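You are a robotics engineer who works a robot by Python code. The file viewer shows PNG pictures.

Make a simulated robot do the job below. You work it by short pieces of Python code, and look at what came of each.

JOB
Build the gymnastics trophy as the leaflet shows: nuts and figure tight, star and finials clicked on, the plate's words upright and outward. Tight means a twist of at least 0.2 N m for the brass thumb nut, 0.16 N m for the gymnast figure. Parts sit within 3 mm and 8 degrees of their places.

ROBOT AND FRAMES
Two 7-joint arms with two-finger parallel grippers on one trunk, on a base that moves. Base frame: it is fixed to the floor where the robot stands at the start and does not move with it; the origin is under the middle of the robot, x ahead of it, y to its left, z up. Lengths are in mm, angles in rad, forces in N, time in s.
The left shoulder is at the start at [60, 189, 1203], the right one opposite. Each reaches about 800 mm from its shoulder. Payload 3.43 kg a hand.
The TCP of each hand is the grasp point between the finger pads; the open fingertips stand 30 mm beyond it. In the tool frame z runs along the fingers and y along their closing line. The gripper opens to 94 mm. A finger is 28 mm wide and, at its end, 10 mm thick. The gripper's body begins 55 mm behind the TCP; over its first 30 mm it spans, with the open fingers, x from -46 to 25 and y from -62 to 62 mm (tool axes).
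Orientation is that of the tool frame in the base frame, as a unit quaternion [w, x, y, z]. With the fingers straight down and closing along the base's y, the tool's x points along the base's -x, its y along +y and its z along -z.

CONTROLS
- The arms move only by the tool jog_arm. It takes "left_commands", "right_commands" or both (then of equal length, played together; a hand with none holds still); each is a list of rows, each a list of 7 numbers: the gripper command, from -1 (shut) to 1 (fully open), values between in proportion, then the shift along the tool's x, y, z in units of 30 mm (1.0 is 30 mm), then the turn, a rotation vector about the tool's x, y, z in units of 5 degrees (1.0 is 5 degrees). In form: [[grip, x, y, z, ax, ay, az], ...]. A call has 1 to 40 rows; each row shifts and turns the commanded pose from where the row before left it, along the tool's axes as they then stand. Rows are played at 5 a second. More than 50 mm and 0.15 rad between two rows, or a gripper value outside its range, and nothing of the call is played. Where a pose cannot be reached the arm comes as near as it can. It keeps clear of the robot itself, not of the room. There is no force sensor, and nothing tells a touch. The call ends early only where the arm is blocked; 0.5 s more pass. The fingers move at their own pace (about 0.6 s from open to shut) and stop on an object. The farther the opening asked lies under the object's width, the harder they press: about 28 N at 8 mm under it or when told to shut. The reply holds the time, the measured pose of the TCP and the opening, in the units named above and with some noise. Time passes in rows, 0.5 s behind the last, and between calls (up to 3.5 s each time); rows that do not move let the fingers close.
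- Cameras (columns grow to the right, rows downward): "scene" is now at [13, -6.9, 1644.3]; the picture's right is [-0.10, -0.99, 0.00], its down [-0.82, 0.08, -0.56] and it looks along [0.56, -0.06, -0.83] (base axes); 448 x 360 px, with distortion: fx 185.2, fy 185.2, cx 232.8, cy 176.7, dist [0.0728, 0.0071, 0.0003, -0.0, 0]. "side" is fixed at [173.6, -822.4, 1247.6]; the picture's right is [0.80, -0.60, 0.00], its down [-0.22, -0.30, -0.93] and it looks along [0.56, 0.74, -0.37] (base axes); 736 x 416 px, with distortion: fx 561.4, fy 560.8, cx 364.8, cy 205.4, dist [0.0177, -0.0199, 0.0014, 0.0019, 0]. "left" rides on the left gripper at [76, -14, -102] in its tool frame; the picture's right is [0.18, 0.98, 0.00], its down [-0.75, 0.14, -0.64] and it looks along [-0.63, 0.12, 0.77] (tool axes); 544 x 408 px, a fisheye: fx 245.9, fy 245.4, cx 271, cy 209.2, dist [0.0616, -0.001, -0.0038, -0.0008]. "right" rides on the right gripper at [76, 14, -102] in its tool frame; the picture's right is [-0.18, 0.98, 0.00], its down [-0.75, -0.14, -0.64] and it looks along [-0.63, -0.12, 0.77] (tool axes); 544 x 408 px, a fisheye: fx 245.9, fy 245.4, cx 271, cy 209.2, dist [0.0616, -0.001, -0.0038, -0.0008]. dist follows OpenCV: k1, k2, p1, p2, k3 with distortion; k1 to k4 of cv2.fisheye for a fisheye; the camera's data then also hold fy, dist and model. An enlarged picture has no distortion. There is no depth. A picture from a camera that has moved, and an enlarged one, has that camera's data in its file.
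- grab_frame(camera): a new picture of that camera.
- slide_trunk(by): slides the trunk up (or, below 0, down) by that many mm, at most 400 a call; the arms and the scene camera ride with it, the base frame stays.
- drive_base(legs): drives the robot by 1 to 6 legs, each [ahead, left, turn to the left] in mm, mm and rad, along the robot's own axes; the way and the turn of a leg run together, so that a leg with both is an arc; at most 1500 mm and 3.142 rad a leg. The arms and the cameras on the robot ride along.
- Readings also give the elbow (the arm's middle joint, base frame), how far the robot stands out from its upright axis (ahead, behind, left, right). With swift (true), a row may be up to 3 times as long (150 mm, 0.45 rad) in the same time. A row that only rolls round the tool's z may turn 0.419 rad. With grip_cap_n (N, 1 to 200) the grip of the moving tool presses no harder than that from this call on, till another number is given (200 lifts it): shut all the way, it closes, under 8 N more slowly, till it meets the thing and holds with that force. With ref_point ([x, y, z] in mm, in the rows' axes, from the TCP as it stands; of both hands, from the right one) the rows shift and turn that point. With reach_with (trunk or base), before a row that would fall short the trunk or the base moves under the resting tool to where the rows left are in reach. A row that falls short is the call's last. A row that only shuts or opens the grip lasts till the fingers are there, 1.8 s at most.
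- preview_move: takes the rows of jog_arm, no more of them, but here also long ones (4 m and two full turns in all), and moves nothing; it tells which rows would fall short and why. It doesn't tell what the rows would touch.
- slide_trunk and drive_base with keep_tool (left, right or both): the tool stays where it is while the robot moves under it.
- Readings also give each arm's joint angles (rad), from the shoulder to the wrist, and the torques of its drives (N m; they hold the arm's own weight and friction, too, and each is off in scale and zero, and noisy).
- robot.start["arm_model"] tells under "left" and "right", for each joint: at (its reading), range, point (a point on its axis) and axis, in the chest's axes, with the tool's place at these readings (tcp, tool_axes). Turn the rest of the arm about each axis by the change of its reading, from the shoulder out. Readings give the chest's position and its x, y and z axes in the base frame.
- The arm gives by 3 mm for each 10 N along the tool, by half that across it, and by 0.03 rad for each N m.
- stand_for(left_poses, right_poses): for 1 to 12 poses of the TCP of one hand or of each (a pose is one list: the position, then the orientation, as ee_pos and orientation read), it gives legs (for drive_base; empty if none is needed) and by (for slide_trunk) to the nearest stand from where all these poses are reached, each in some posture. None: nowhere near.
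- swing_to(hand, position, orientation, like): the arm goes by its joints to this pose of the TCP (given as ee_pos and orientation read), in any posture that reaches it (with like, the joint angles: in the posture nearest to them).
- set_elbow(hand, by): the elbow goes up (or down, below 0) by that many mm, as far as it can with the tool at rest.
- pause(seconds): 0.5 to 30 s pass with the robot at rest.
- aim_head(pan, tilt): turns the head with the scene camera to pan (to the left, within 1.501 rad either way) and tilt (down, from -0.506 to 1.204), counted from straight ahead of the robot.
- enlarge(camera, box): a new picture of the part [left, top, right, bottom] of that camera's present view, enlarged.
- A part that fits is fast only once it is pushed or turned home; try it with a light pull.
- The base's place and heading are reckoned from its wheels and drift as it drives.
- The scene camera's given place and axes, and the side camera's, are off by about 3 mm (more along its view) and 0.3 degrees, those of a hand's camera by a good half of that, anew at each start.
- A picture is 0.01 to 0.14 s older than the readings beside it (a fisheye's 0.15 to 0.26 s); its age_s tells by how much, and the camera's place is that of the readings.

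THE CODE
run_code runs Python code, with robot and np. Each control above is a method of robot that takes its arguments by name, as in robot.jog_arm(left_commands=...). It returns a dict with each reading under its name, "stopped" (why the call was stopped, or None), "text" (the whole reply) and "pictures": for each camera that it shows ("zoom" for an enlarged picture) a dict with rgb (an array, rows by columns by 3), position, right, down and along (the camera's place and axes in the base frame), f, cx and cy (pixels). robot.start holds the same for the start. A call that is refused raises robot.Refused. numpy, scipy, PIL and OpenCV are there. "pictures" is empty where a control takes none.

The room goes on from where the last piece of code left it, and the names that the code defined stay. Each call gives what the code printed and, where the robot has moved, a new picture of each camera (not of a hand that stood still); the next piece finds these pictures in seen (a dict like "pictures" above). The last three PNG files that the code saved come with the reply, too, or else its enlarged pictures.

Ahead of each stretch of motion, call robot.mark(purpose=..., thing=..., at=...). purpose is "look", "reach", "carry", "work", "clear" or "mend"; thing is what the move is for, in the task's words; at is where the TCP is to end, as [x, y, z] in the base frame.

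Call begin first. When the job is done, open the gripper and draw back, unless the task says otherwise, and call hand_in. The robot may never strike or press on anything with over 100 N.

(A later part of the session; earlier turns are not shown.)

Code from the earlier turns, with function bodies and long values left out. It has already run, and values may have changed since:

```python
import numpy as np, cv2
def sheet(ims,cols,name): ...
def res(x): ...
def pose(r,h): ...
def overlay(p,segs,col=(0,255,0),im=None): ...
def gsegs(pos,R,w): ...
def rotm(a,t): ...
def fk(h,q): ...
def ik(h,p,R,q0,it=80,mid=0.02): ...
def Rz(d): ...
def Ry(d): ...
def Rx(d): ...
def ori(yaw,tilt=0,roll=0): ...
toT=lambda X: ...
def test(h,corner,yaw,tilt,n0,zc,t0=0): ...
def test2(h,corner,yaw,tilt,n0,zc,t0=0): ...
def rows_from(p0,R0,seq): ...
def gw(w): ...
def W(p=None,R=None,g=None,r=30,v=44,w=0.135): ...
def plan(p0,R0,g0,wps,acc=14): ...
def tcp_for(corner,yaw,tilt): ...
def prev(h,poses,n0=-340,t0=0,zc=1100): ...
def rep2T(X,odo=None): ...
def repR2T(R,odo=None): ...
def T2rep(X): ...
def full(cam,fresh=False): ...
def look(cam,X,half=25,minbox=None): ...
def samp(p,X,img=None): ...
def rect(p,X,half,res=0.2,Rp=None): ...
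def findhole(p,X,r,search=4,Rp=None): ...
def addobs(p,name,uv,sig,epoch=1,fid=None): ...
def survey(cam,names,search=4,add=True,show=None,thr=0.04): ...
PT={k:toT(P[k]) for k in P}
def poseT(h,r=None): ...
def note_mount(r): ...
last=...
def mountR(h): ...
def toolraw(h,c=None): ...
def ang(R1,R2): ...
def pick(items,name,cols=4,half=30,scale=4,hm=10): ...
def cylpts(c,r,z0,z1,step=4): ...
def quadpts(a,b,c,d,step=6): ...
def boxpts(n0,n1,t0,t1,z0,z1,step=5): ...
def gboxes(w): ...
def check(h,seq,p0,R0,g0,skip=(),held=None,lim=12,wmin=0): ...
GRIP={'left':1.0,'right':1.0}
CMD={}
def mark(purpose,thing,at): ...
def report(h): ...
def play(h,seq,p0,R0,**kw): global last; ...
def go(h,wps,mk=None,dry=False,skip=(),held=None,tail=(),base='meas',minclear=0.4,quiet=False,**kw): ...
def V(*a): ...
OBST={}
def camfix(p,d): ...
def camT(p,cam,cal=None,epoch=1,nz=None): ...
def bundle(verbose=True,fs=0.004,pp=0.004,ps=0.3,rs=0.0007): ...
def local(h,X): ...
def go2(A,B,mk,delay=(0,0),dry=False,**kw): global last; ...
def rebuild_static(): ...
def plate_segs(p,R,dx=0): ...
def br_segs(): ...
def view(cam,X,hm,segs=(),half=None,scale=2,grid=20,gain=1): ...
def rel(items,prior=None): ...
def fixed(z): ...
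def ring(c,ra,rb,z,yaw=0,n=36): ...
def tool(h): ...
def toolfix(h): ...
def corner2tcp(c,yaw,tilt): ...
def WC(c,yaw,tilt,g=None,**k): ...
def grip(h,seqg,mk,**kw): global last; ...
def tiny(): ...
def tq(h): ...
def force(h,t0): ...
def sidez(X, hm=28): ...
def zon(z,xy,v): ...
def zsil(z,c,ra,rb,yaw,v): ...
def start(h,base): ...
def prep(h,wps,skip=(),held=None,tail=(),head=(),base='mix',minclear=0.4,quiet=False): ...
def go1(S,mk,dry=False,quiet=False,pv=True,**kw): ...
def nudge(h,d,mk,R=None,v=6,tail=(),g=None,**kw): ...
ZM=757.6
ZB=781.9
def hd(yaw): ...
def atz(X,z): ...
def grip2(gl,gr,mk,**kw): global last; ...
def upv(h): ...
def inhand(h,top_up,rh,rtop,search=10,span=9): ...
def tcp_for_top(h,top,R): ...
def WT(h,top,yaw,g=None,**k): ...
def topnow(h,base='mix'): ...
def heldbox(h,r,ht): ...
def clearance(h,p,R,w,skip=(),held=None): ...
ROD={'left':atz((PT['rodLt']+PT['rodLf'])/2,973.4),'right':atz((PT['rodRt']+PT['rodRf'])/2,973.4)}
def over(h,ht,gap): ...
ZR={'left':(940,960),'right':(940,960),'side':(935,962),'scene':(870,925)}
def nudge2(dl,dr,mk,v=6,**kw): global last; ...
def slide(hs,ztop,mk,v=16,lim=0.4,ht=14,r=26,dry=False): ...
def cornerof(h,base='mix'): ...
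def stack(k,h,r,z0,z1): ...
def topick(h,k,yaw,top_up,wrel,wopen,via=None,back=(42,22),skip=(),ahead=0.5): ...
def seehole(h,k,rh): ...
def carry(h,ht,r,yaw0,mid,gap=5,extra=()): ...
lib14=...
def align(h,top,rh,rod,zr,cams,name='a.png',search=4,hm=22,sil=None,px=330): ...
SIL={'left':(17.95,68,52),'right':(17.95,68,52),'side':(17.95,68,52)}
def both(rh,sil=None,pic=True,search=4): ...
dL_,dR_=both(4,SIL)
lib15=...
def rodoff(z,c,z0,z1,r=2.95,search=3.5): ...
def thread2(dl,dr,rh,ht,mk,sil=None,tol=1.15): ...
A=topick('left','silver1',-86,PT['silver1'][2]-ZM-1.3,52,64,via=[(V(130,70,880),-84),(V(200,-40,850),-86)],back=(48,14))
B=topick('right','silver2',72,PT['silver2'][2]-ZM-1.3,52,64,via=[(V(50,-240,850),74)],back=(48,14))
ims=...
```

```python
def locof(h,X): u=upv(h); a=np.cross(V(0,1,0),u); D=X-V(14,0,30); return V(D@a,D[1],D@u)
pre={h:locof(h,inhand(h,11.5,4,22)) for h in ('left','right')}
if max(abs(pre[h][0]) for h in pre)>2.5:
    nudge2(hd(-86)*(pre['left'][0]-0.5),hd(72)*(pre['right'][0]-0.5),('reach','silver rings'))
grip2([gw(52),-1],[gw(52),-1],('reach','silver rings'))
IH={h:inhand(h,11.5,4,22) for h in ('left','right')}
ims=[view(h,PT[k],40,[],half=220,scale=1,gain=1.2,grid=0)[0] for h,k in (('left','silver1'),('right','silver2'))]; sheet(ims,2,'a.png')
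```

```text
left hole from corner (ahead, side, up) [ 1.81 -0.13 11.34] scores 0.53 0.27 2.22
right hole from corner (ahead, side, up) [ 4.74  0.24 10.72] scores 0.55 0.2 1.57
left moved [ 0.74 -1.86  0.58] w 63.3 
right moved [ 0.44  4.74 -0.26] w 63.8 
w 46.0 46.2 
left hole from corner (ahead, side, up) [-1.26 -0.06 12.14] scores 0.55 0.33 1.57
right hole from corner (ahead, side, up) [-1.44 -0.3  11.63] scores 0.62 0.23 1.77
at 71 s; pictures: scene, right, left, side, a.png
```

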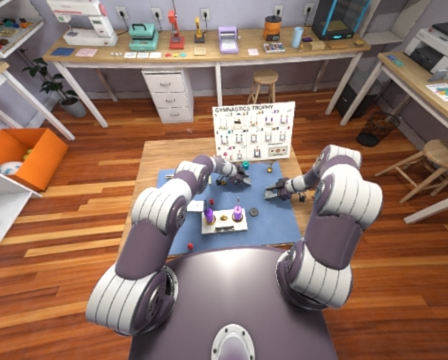

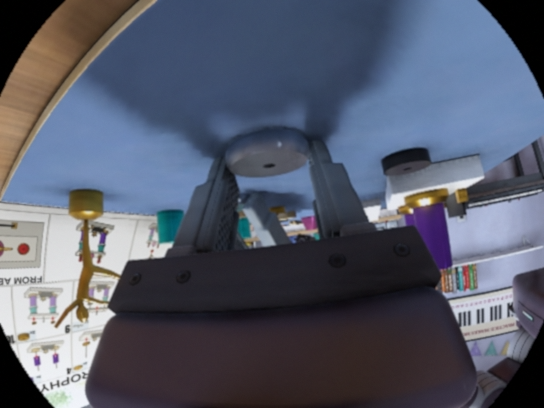

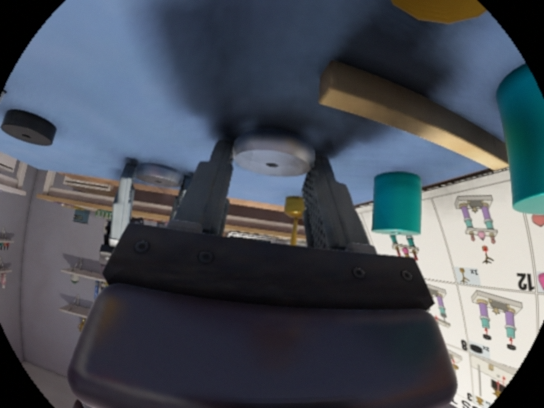

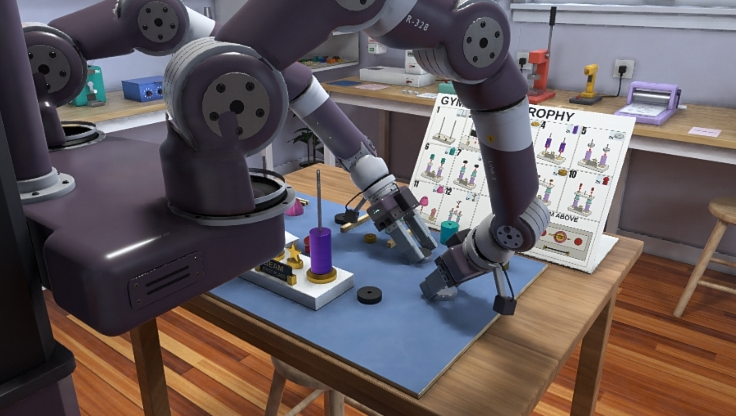

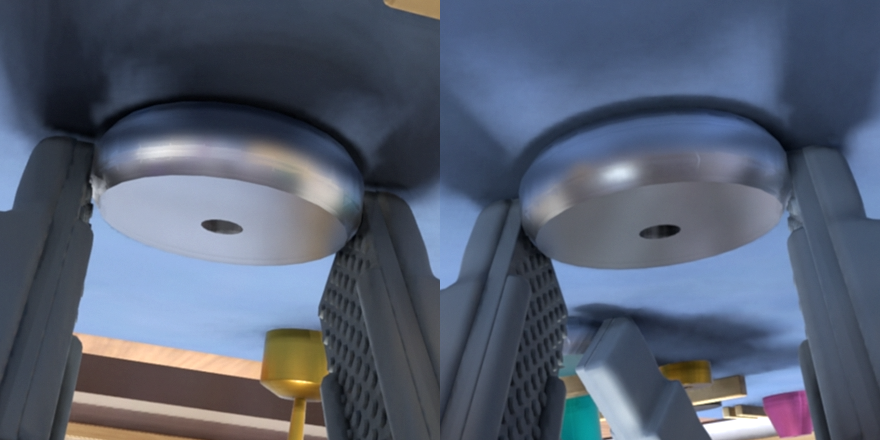

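```python
del OBST['silver1'],OBST['silver2']
A=carry('left',12,24,-86,V(75,55,0),extra=[WT('left',V(170,-40,900),-84,r=60)]); B=carry('right',12,24,72,V(45,-130,0))
go2(A,B,('carry','silver rings'),delay=(0,2))
IH={h:inhand(h,12,4,22) for h in ('left','right')}
dL_,dR_=both(4)
```

```text
left 15 rows; near: {'rodL': (3.9, 'held', 14), 'mat': (9.4, 'finger', 0)}
right 13 rows; near: {'rodR': (3.9, 'held', 12), 'mat': (10.4, 'finger', 0)}
15 rows, hands apart 121 every row is in reach
left at [  -0.6    70.15 1008.91] w 46.0 err [-0.17 -0.64 -1.02] ang [ 0.29  0.08 -0.27] q [ 0.07 -0.32  1.13  1.82  1.14  0.82 -2.42] chest 1145.8 t 74.4 
right at [   0.13  -68.34 1008.07] w 46.3 err [ 1.17  1.16 -2.36] ang [-0.04 -0.18 -0.15] q [ 0.06 -0.24  1.02  1.93  1.24  0.77 -2.49] chest 1145.8 t 74.4 
left hole from corner (ahead, side, up) [-0.6  -0.22 11.87] scores 0.65 0.45 1.56
right hole from corner (ahead, side, up) [-1.62 -0.29 11.65] scores 0.54 0.33 1.8
left offset [-0.47 -0.09] sd [0.14 0.3 ] z 989.7  | left -0.47 (0.32,11.3) | scene 0.01 (0.44,1.2)
right offset [-0.61 -0.85] sd [0.15 0.21] z 989.5  | right 0.52 (0.22,6.4) | scene -0.14 (0.32,1.3) | side -0.51 (0.19,9.4)
at 74 s; pictures: scene, right, left, side, a.png, b.png
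```

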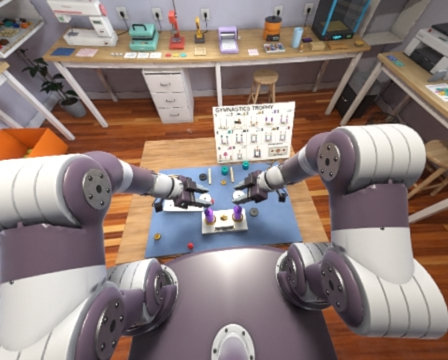

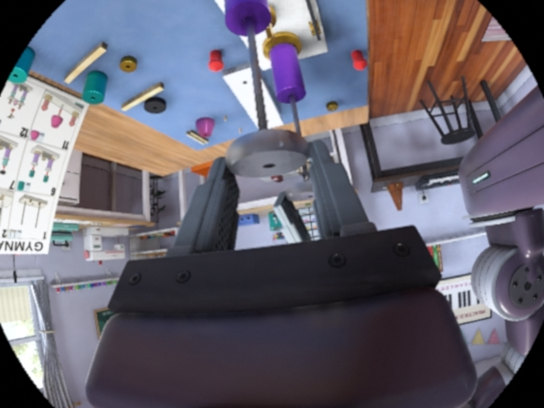

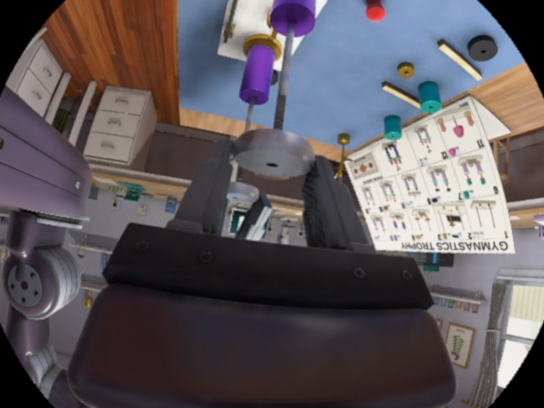

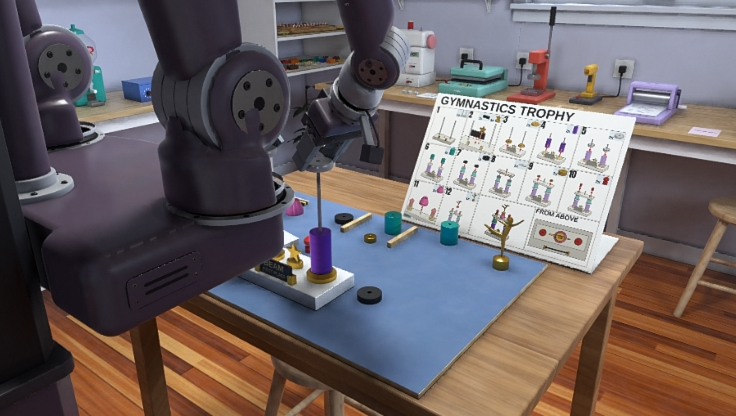

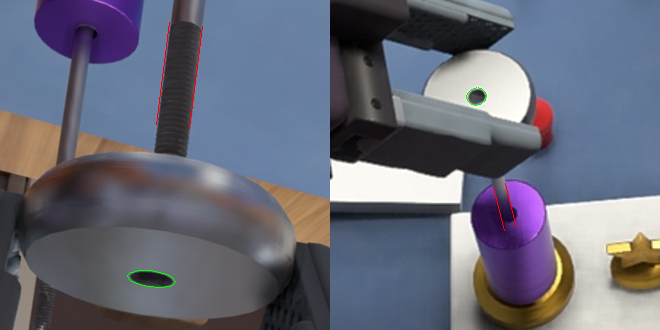

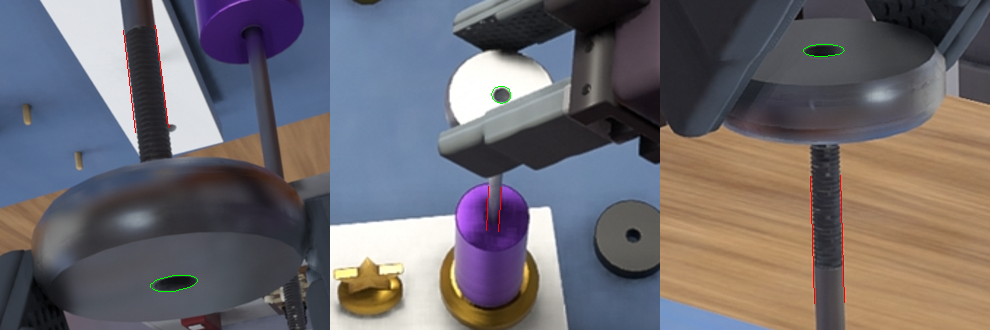

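```python
def enter2(dl,dr,ht,mk,depth=5.5,k=0.8):
    T0={h:tq(h) for h in ('left','right')}; g={h:topnow(h)[2]-ht-973.4 for h in T0}
    S=[prep(h,[W(CMD[h][0]+V(-k*d[0],-k*d[1],min(0,1.5-g[h])),v=3,r=0.5),W(CMD[h][0]+V(-k*d[0],-k*d[1],-g[h]-depth),v=4)],base='cmd',minclear=-99,quiet=True) for h,d in (('left',dl),('right',dr))]
    go2(S[0],S[1],mk); F_=[force(h,T0[h]) for h in T0]; print('forces',F_,'z',topnow('left','meas')[2],topnow('right','meas')[2])
    return min(f[2] for f in F_)>-6 and max(topnow(h,'meas')[2]-ht for h in T0)<971
if enter2(dL_,dR_,12,('carry','silver rings')):
    THRU={'rodL','rodR','purpleL','purpleR'}
    slide(('left','right'),ZB+96-0.3,('carry','silver rings'),ht=12,r=24,v=18)
    print(topnow('left','meas'),topnow('right','meas'))
ims=[view(h,atz(ROD[h],ZB+86),30,[],half=200,scale=1,grid=0)[0] for h in ('left','right')]; sheet(ims,2,'a.png')
```

```text
3 rows, hands apart 120 every row is in reach
left at [ -0.5   71.16 998.69] w 46.0 err [-0.44  0.29 -1.42] ang [ 0.31 -0.07 -0.22] q [ 0.07 -0.23  1.09  1.85  1.21  0.79 -2.51] chest 1148.9 t 75.4 
right at [ -1.01 -68.8  998.66] w 46.3 err [-0.46  0.02 -2.2 ] ang [-0.02 -0.15 -0.15] q [ 0.05 -0.25  1.09  1.88  1.27  0.76 -2.52] chest 1148.9 t 75.4 
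forces [array([ 0.68,  0.19, -1.75]), array([-1.1 , -0.94,  1.8 ])] z 978.8558665723967 978.649118678931
left 8 rows; near: {'rodL': (9.3, 'back', 7), 'purpleL': (4.6, 'finger', 7)}
right 8 rows; near: {'rodR': (8.6, 'back', 7), 'purpleR': (5.5, 'finger', 7)}
8 rows, hands apart 120 every row is in reach
left at [ -0.83  70.54 898.29] w 46.0 err [-0.77 -0.32  0.32] ang [-0.06  0.05 -0.28] q [ 0.07  0.03  1.31  1.62  1.46  0.74 -2.85] chest 1148.1 t 77.3 
right at [  0.47 -68.21 898.08] w 46.0 err [ 1.02  0.62 -0.41] ang [ 0.25 -0.1  -0.12] q [ 0.06 -0.02  1.35  1.61  1.51  0.73 -2.86] chest 1148.1 t 77.3 
[  0.46  61.54 878.51] [  2.48 -60.31 878.1 ]
at 77 s; pictures: scene, right, left, side, a.png
```

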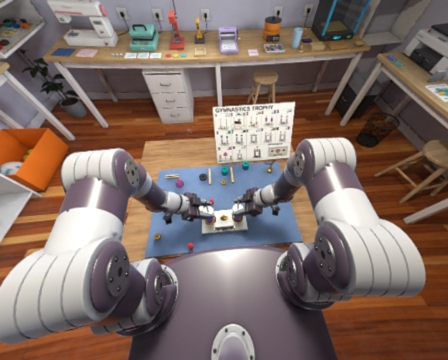

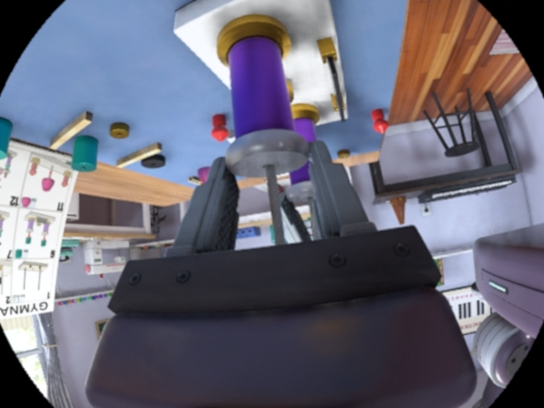

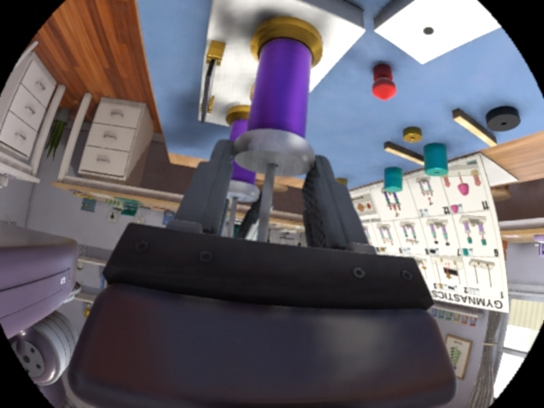

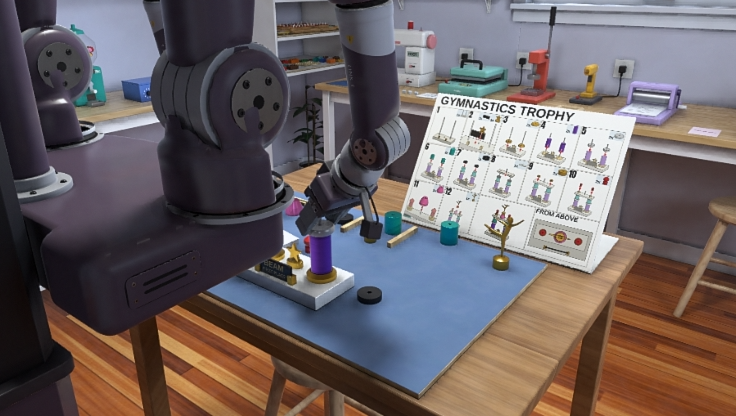

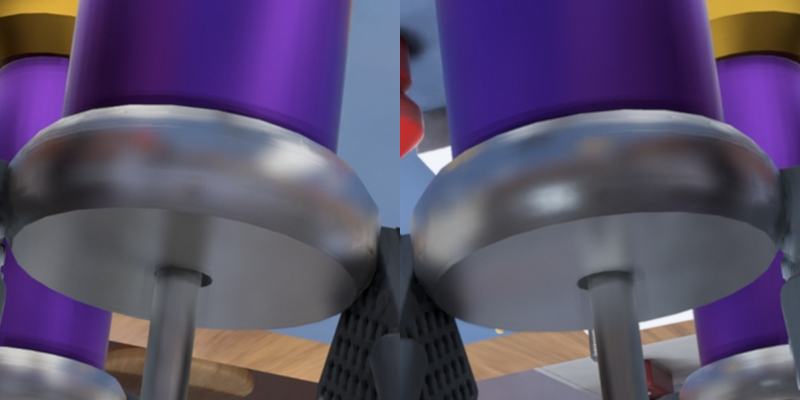

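```python
stack('silverL','left',24,ZB+84,ZB+96); stack('silverR','right',24,ZB+84,ZB+96); THRU=set()
A=topick('left','teal1',-72,21,60,54,via=[(V(130,95,895),-76)],back=(58,14),ahead=-0.5)
B=topick('right','teal2',58,21,60,54,via=[(V(130,-170,895),66)],back=(58,14),ahead=-1)
go2(A,B,('reach','teal columns'))
pre={h:locof(h,inhand(h,21.5,4,18)) for h in ('left','right')}
for h in ROD:
    z=look('scene',atz(ROD[h],930),40); print(h,rodoff(z,ROD[h],900,965))
tiny()
```

```text
left 16 rows; near: {'teal1': (9.1, 'finger', 14), 'silverL': (6.0, 'finger', 0)}
right 16 rows; near: {'teal2': (9.1, 'finger', 13), 'figure': (-2.3, 'body', 14), 'silverR': (5.6, 'finger', 0)}
Traceback (most recent call last):
  File "code69", line 4, in <module>
    B=topick('right','teal2',58,21,60,54,via=[(V(130,-170,895),66)],back=(58,14),ahead=-1)
  File "code60", line 9, in topick
    return prep(h,wps,head=[gw(wrel)],skip=skip)
RuntimeError: too near {'teal2': (9.1, 'finger', 13), 'figure': (-2.3, 'body', 14), 'silverR': (5.6, 'finger', 0)}
at 77 s; pictures: none, as the robot has not moved
```

```python
OBST['figure']=np.vstack([boxpts(245,295,-312,-232,ZM+50,860),cylpts((263,-271),16,ZM,ZM+50)])
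B=topick('right','teal2',16,21,60,54,via=[(V(120,-160,895),45)],back=(58,14),ahead=-1)
go2(A,B,('reach','teal columns'))
pre={h:locof(h,inhand(h,21.5,4,18)) for h in ('left','right')}
for h in ROD:
    z=look('scene',atz(ROD[h],930),40); print(h,rodoff(z,ROD[h],900,965))
tiny()
```

```text
right 17 rows; near: {'teal2': (9.0, 'finger', 14), 'silverR': (5.6, 'finger', 0)}
17 rows, hands apart 120 every row is in reach
left at [271.04 -13.32 805.68] w 54.4 err [ 1.21  0.32 -1.97] ang [0.24 0.33 0.  ] q [-0.14  1.23  0.53  0.64  1.12  0.73 -1.99] chest 1148.8 t 81.9 
right at [ 291.4  -143.79  806.96] w 54.2 err [ 0.25 -0.   -0.79] ang [-0.12 -0.1  -0.17] q [-0.02  0.84  1.06  0.67  2.29  0.23 -2.5 ] chest 1148.8 t 81.9 
left hole from corner (ahead, side, up) [ 0.64 -2.22 23.66] scores 0.64 0.24 1.57
right hole from corner (ahead, side, up) [-0.54 -0.01 22.74] scores 0.67 0.2 1.34
left (np.float64(-0.03999999999999693), array([-0.21,  0.98,  0.  ]), 2.617149648130101)
right (np.float64(-0.2599999999999971), array([0.17, 0.99, 0.  ]), 4.138352369470156)
at 82 s; pictures: scene, right, left, side, z.png
```

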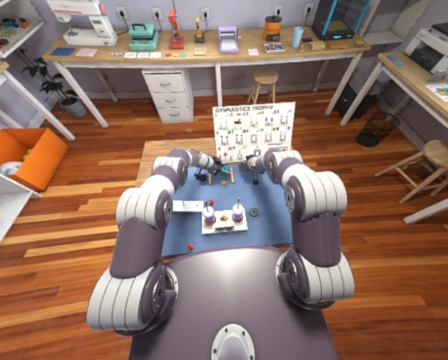

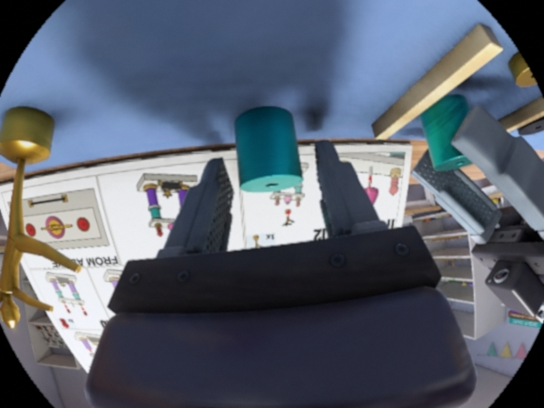

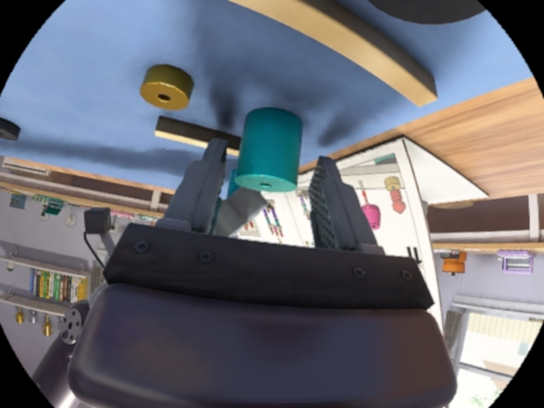

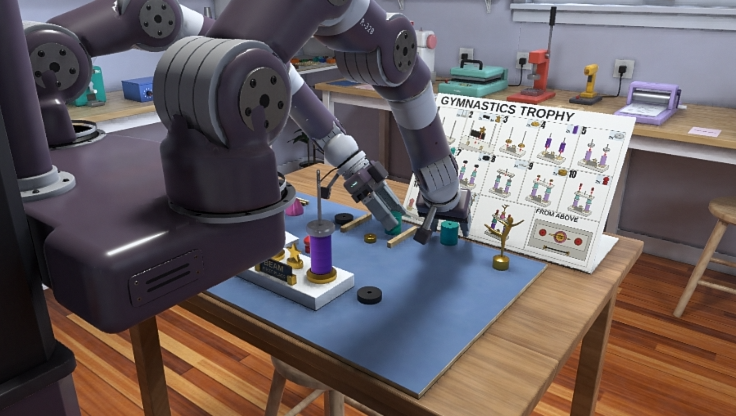

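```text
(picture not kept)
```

```python
lib14=lib14.replace("o,u,sr=rodoff(z2,rod,*zr_); d=top-z2['position']","o,u,sr=rodoff(z2,rod,*zr_); d=top-z2['position']\n        if cam=='scene' and h in SCO: o,sr=SCO[h],9")
exec(lib14); SCO={'left':-0.05,'right':-0.2}; ZR['scene']=(900,925)
grip2([gw(42),gw(36),-1],[gw(40),-1,-1],('reach','teal columns'))
IH={h:inhand(h,23,4,18) for h in ('left','right')}
del OBST['teal1'],OBST['teal2']
A=carry('left',40,18,-72,V(75,60,0)); B=carry('right',40,18,16,V(70,-95,0),extra=[WT('right',V(215,-140,935),50,r=60)])
go2(A,B,('carry','teal columns'))
SIL={'left':(17.95,38,26),'right':(17.95,38,26),'side':(17.95,38,28)}
dL_,dR_=both(4,SIL)
```

```text
w 34.5 34.5 
left hole from corner (ahead, side, up) [ 0.4   0.07 23.56] scores 0.53 0.02 1.18
right hole from corner (ahead, side, up) [-0.9   0.03 23.12] scores 0.59 0.06 1.2
left 15 rows; near: {'rodL': (3.9, 'held', 14)}
right 16 rows; near: {'rodR': (3.9, 'held', 15)}
16 rows, hands apart 121 every row is in reach
left at [  -1.42   72.83 1024.84] w 34.5 err [-0.57  0.42 -1.67] ang [-0.01  0.07 -0.08] q [ 0.07 -0.32  1.07  1.86  1.13  0.83 -2.4 ] chest 1152.1 t 87.6 
right at [  -1.94  -68.62 1024.46] w 34.7 err [-1.11  1.47 -2.48] ang [-0.15 -0.1   0.04] q [ 0.05 -0.28  1.01  1.93  1.2   0.79 -2.43] chest 1152.1 t 87.6 
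left offset [-2.    0.69] sd [0.14 0.29] z 1017.7  | left -1.72 (3.84,3.8) | scene 1.09 (1.04,9.0)
right offset [-0.23  0.97] sd [0.15 0.21] z 1017.4  | right 0.50 (4.06,4.7) | scene 0.80 (0.98,9.0) | side 0.92 (3.14,8.8)
at 88 s; pictures: scene, right, left, side, a.png, b.png
```

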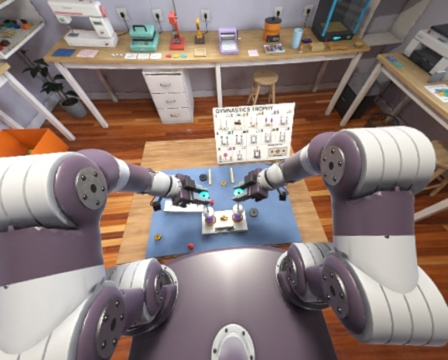

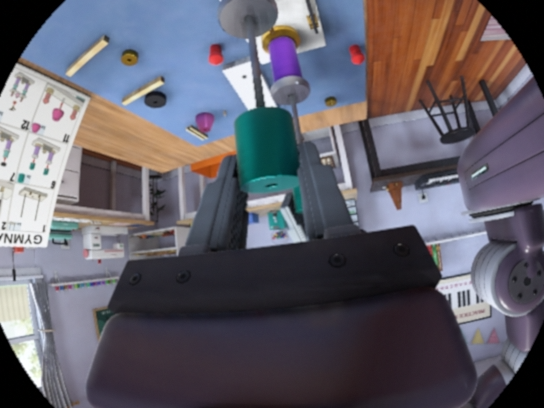

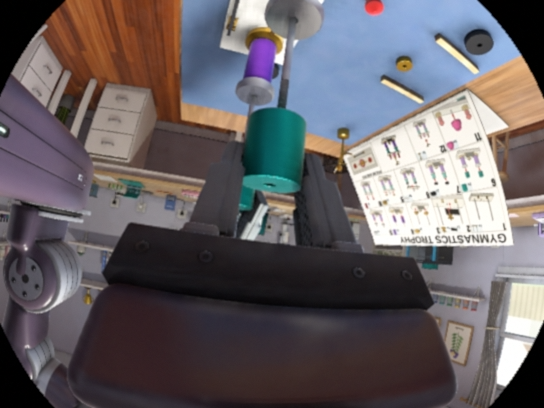

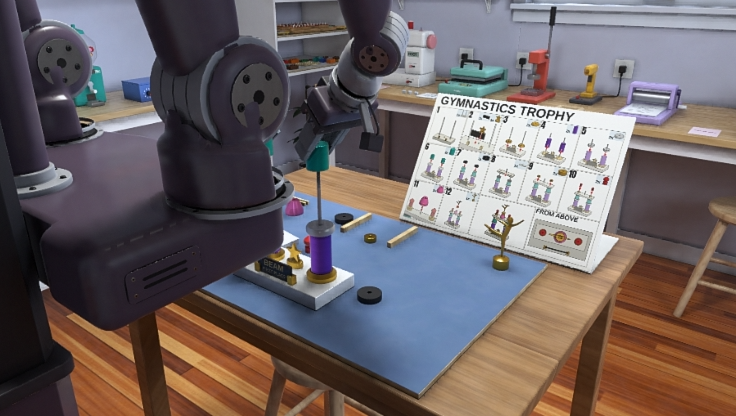

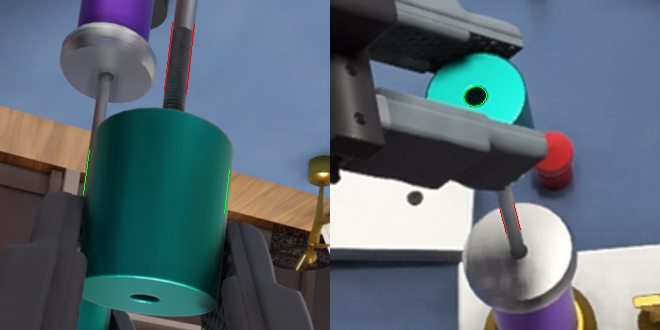

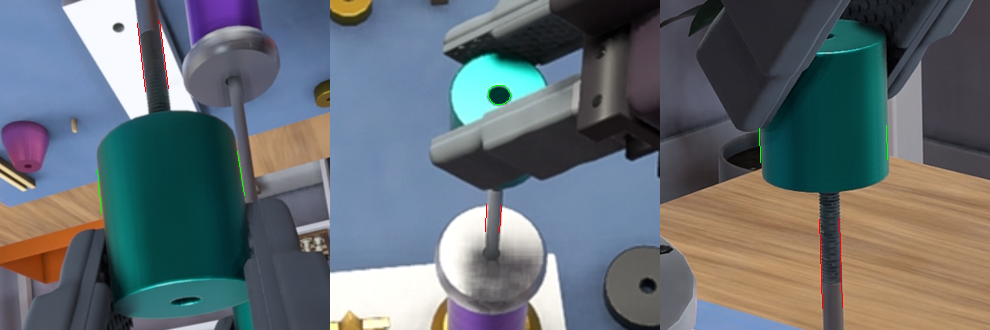

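```python
f=thread2(dL_,dR_,4,40,('carry','teal columns'),SIL)
if f<7.5:
    THRU={'rodL','rodR','silverL','silverR'}
    slide(('left','right'),ZB+136-0.3,('carry','teal columns'),ht=40,r=18,v=18)
    print(topnow('left','meas'),topnow('right','meas'))
ims=[view(h,atz(ROD[h],ZB+100),30,[],half=200,scale=1,grid=0)[0] for h in ('left','right')]; sheet(ims,2,'z.png')
```

```text
left moved [ 2.01 -0.45 -2.42] w 34.5 
right moved [ 2.64 -0.9  -1.89] w 34.7 
left offset [0.35 0.09] sd [0.14 0.29] z 1015.5  | left 0.36 (3.73,3.5) | scene 0.02 (1.05,9.0)
right offset [ 0.53 -0.14] sd [0.15 0.2 ] z 1015.6  | right -0.51 (3.83,4.5) | scene 0.09 (0.95,9.0) | side -0.51 (3.51,8.9)
left moved [ 0.53  0.15 -5.24] w 34.5 
right moved [-1.73  0.55 -7.04] w 34.7 
forces [array([-0.55,  0.81,  1.42]), array([-0.82, -0.07,  1.35])] z 1009.0717339162773 1006.9687033884923
left 8 rows; near: {'purpleL': (11.6, 'held', 7)}
right 8 rows; near: {}
8 rows, hands apart 123 every row is in reach
left at [  0.67  73.07 927.27] w 34.5 err [0.02 1.3  1.64] ang [-0.14 -0.06 -0.14] q [ 0.07 -0.03  1.26  1.68  1.41  0.74 -2.8 ] chest 1154.3 t 90.9 
right at [ -0.54 -70.87 927.42] w 34.7 err [ 0.41 -0.03  0.38] ang [ 0.   -0.13 -0.07] q [ 0.07 -0.02  1.23  1.74  1.49  0.73 -2.84] chest 1154.3 t 90.9 
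[  2.47  63.14 919.19] [  1.28 -62.29 918.88]
at 91 s; pictures: scene, right, left, side, z.png
```

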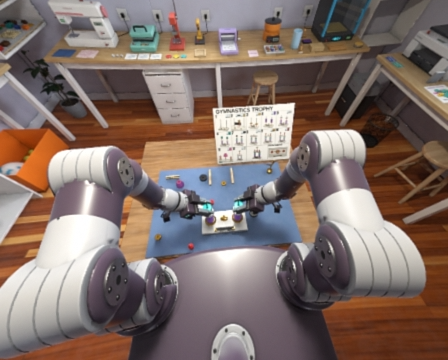

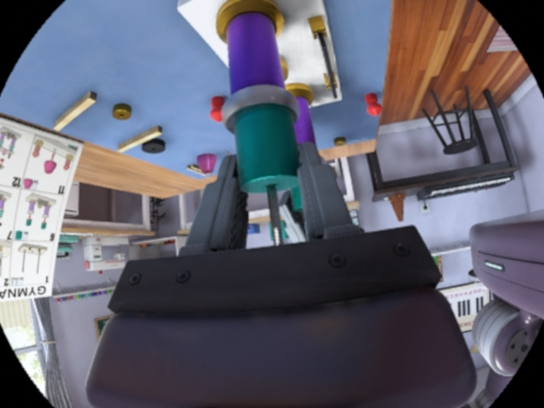

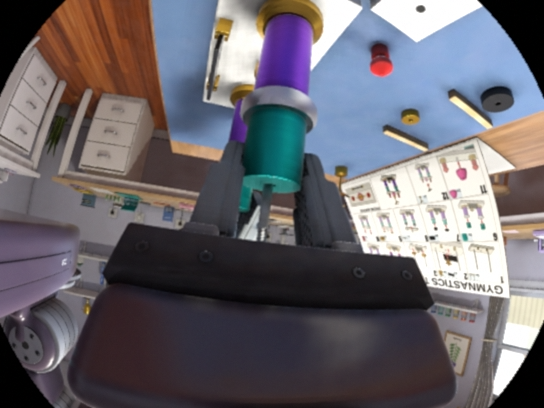

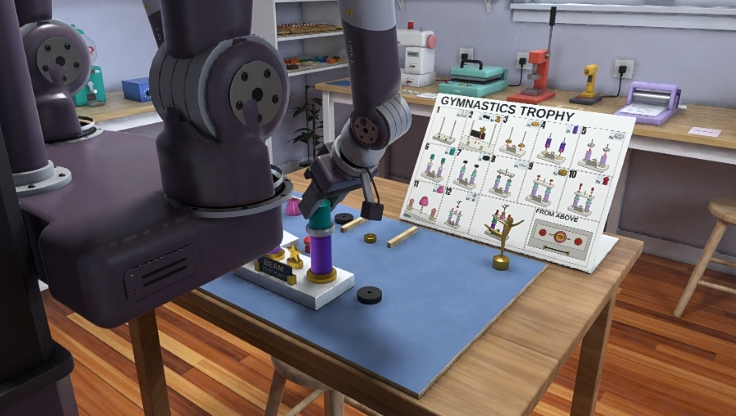

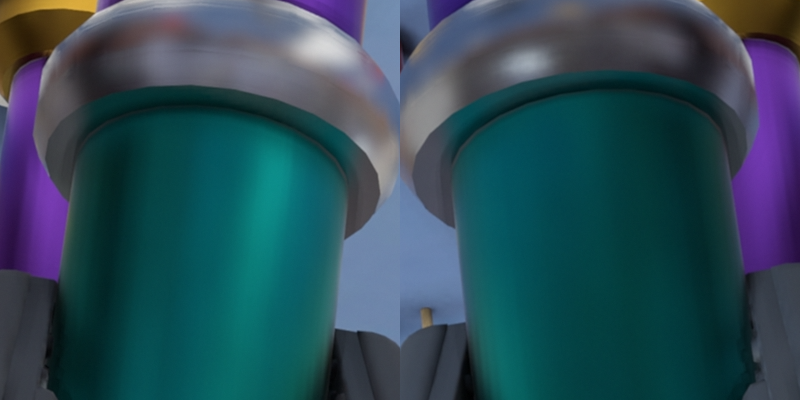

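```python
stack('tealL','left',18,ZB+96,ZB+136); stack('tealR','right',18,ZB+96,ZB+136); THRU=set()
A=topick('left','black1',-54,PT['black1'][2]-ZM-1.8,52,58,via=[(V(130,130,900),-65)],back=(56,14),ahead=-1)
B=topick('right','black2',76,PT['black2'][2]-ZM-1.8,52,58,via=[(V(12,-165,850),77)],back=(70,6),ahead=-1.5)
go2(A,B,('reach','black rings'))
pre={h:locof(h,inhand(h,10,4,21)) for h in ('left','right')}
ims=[view(h,PT[k],40,[ring(PT[k],4,4,PT[k][2])],half=200,scale=1,gain=1.4,grid=0)[0] for h,k in (('left','black1'),('right','black2'))]; sheet(ims,2,'z.png')
```

```text
left 15 rows; near: {'black1': (8.0, 'finger', 12), 'rails': (0.5, 'finger', 13), 'tealL': (6.6, 'finger', 0), 'mat': (1.8, 'finger', 13)}
right 12 rows; near: {'black2': (8.0, 'finger', 9), 'tealR': (7.7, 'finger', 0), 'mat': (1.8, 'finger', 10)}
15 rows, hands apart 123 every row is in reach
left at [248.53 104.71 791.16] w 57.5 err [-0.96  1.14  0.1 ] ang [-0.16  0.15  0.09] q [ 0.06  1.03  0.79  0.81  1.48  0.6  -2.32] chest 1154.6 t 94.5 
right at [  25.18 -151.18  790.58] w 57.9 err [-0.18  0.55 -0.48] ang [-0.32  0.07  0.18] q [ 0.34  0.55  1.31  1.19  1.38  0.74 -3.02] chest 1154.6 t 94.5 
left hole from corner (ahead, side, up) [ 4.26 -1.06  8.78] scores 1.03 0.39 1.55
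right hole from corner (ahead, side, up) [ 0.61 -0.07  9.84] scores 0.77 0.36 1.45
at 95 s; pictures: scene, right, left, side, z.png
```

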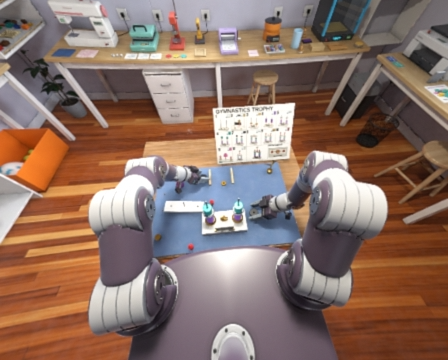

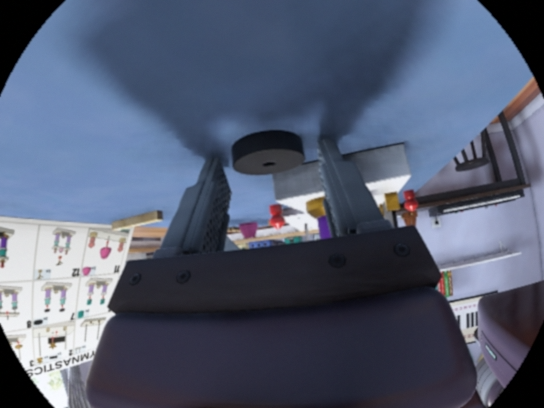

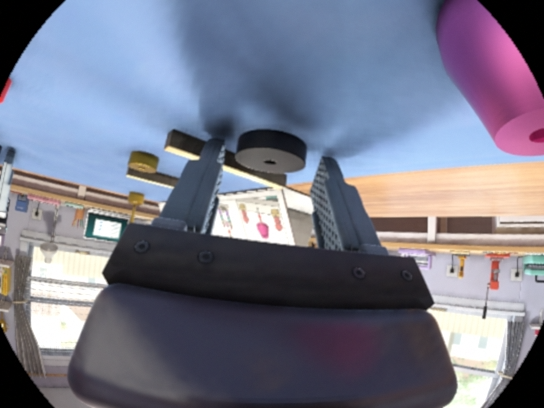

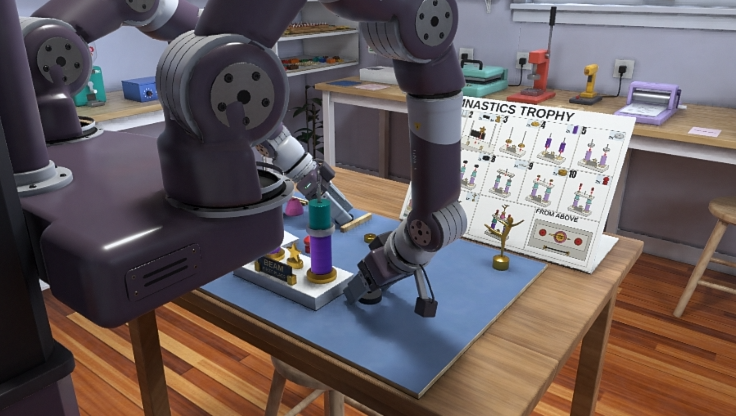

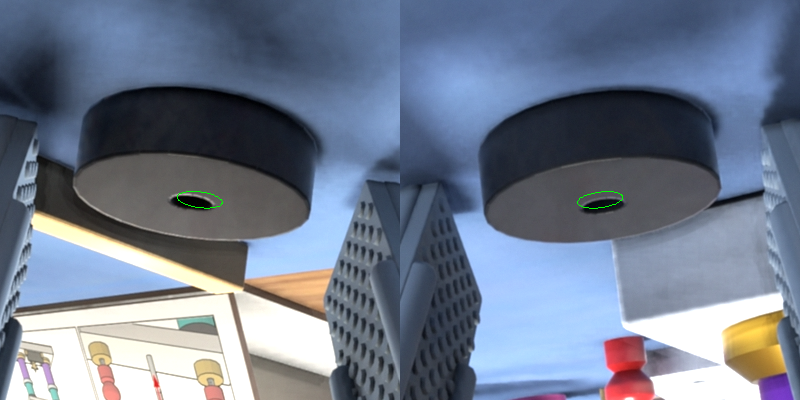

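```python
def closing(h,d,w,n=2):
    p,R=CMD[h]; return dict(h=h,p0=p,R0=R,g0=GRIP[h],seq=[(p+np.array(d,float)*0.3,R,gw(w+8)),(p+np.array(d,float),R,gw(w+5)),(p+np.array(d,float),R,gw(w+3)),(p+np.array(d,float),R,-1)])
go2(closing('left',hd(-54)*3-0.8*hd(36),42),closing('right',V(0,0,0),42),('reach','black rings'))
IH={h:inhand(h,10,4,21) for h in ('left','right')}
if all(38<last[h+'_width']<42.5 and abs(locof(h,IH[h])[0])<5.5 for h in IH):
    del OBST['black1'],OBST['black2']
    A=carry('left',11,21,-54,V(75,75,0)); B=carry('right',11,21,76,V(12,-125,0))
    go2(A,B,('carry','black rings'))
    IH={h:inhand(h,10,4,21) for h in ('left','right')}
    dL_,dR_=both(4)
else: tiny()
```

```text
4 rows, hands apart 328 every row is in reach
left at [251.74 101.75 790.7 ] w 40.3 err [ 1.14  1.09 -0.36] ang [ 0.04  0.11 -0.12] q [ 0.05  1.03  0.79  0.8   1.48  0.6  -2.31] chest 1154.3 t 96.2 
right at [  24.77 -151.37  790.66] w 40.6 err [-0.58  0.36 -0.4 ] ang [ 0.08 -0.04  0.11] q [ 0.35  0.55  1.31  1.19  1.38  0.75 -3.02] chest 1154.3 t 96.2 
left hole from corner (ahead, side, up) [ 1.15  0.2  10.07] scores 1.12 0.5 1.42
right hole from corner (ahead, side, up) [-0.28 -0.19 10.23] scores 0.81 0.4 1.19
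left 14 rows; near: {'rodL': (3.9, 'held', 13), 'rails': (5.5, 'held', 0), 'mat': (10.1, 'finger', 0)}
right 13 rows; near: {'rodR': (3.9, 'held', 12), 'mat': (9.7, 'finger', 0)}
14 rows, hands apart 124 every row is in reach
left at [  -2.41   72.65 1009.93] w 40.4 err [-1.31 -0.48 -1.07] ang [ 0.16 -0.09  0.08] q [ 0.07 -0.1   0.88  2.    1.28  0.77 -2.61] chest 1156.1 t 99.5 
right at [  -0.98  -69.34 1009.72] w 40.6 err [ 0.2   1.31 -1.11] ang [-0.26 -0.07 -0.07] q [ 0.06 -0.31  1.15  1.84  1.22  0.78 -2.46] chest 1156.1 t 99.5 
left hole from corner (ahead, side, up) [ 0.43  0.06 10.26] scores 1.02 0.46 1.24
right hole from corner (ahead, side, up) [ 1.4  -0.44  9.68] scores 0.79 0.37 1.4
left offset [-1.54  0.29] sd [28.7  95.79] z 989.2  | left -1.39 (0.38,4.0) | scene 0.94 (-0.02,9.0) UNUSED
Traceback (most recent call last):
  File "code74", line 11, in <module>
    dL_,dR_=both(4)
            ~~~~^^^
  File "code62", line 36, in both
    a=align('left',topnow('left'),rh,ROD['left'],ZR,['left','scene'],'a.png' if pic else None,sil=sil,search=search)
RuntimeError: offset not determined
at 99 s; pictures: scene, right, left, side, a.png
```

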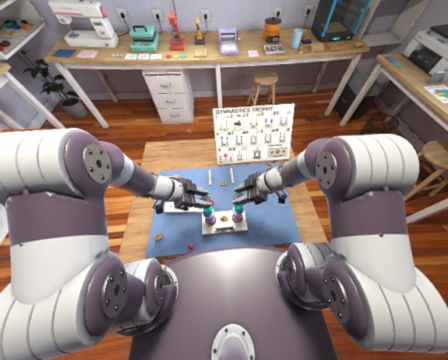

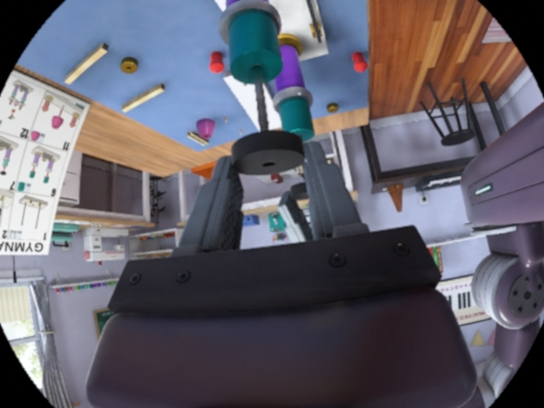

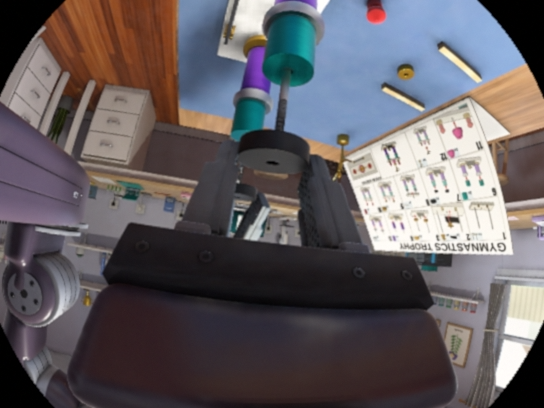

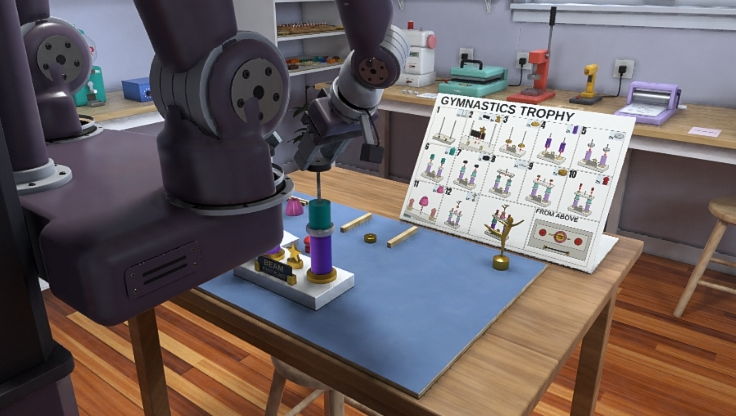

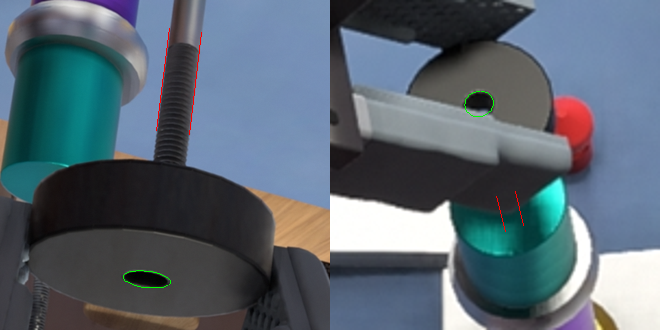

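```python
lib14=lib14.replace("ok=s15>0.03 and s15>0.2*s and sr>1.15","ok=((s15>0.03 and s15>0.2*s) or (cam=='scene' and s>0.5)) and sr>1.15"); exec(lib14)
dL_,dR_=both(4)
f=thread2(dL_,dR_,4,11,('carry','black rings'))
if f<7.5:
    THRU={'rodL','rodR','tealL','tealR'}
    slide(('left','right'),ZB+147-0.6,('carry','black rings'),ht=11,r=21,v=16)
    print(topnow('left','meas'),topnow('right','meas'))
ims=[view(h,atz(ROD[h],ZB+140),30,[],half=200,scale=1,grid=0)[0] for h in ('left','right')]; sheet(ims,2,'z.png')
```

```text
left offset [-1.71  0.6 ] sd [0.15 0.3 ] z 989.2  | left -1.47 (0.42,4.0) | scene 0.94 (-0.02,9.0)
right offset [0.11 0.08] sd [0.15 0.21] z 988.4  | right -0.16 (0.37,5.7) | scene -0.26 (-0.02,9.0) | side 0.11 (0.43,9.3)
left moved [ 2.39 -1.25 -3.74] w 40.4 
right moved [ 0.23 -0.24 -2.95] w 40.6 
left offset [-0.83  0.07] sd [0.15 0.3 ] z 986.2  | left -0.78 (0.26,4.1) | scene 0.23 (0.07,9.0)
right offset [-0.25 -0.48] sd [0.15 0.21] z 986.2  | right 0.20 (0.25,4.8) | scene -0.02 (-0.03,9.0) | side -0.37 (0.48,9.2)
left moved [ 0.61  0.21 -7.7 ] w 40.4 
right moved [-0.14  0.51 -6.85] w 40.6 
forces [array([-0.73,  0.77,  1.08]), array([-3.06, -1.69,  3.62])] z 977.0699636221109 977.8820004228302
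left 5 rows; near: {'tealL': (1.8, 'finger', 4)}
right 6 rows; near: {'tealR': (2.7, 'finger', 5)}
6 rows, hands apart 123 every row is in reach
left at [ -0.96  71.84 950.8 ] w 40.4 err [-1.81 -0.74  0.07] ang [-0.25 -0.13  0.06] q [ 0.07  0.01  1.07  1.84  1.42  0.74 -2.81] chest 1154.7 t 102.2 
right at [ -0.73 -69.54 950.51] w 40.6 err [ 0.39  0.9  -0.49] ang [-0.05 -0.16 -0.11] q [ 0.06 -0.1   1.19  1.79  1.43  0.73 -2.75] chest 1154.7 t 102.2 
[  0.91  61.82 929.45] [  2.08 -58.82 928.52]
at 102 s; pictures: scene, right, left, side, a.png, b.png, z.png
```

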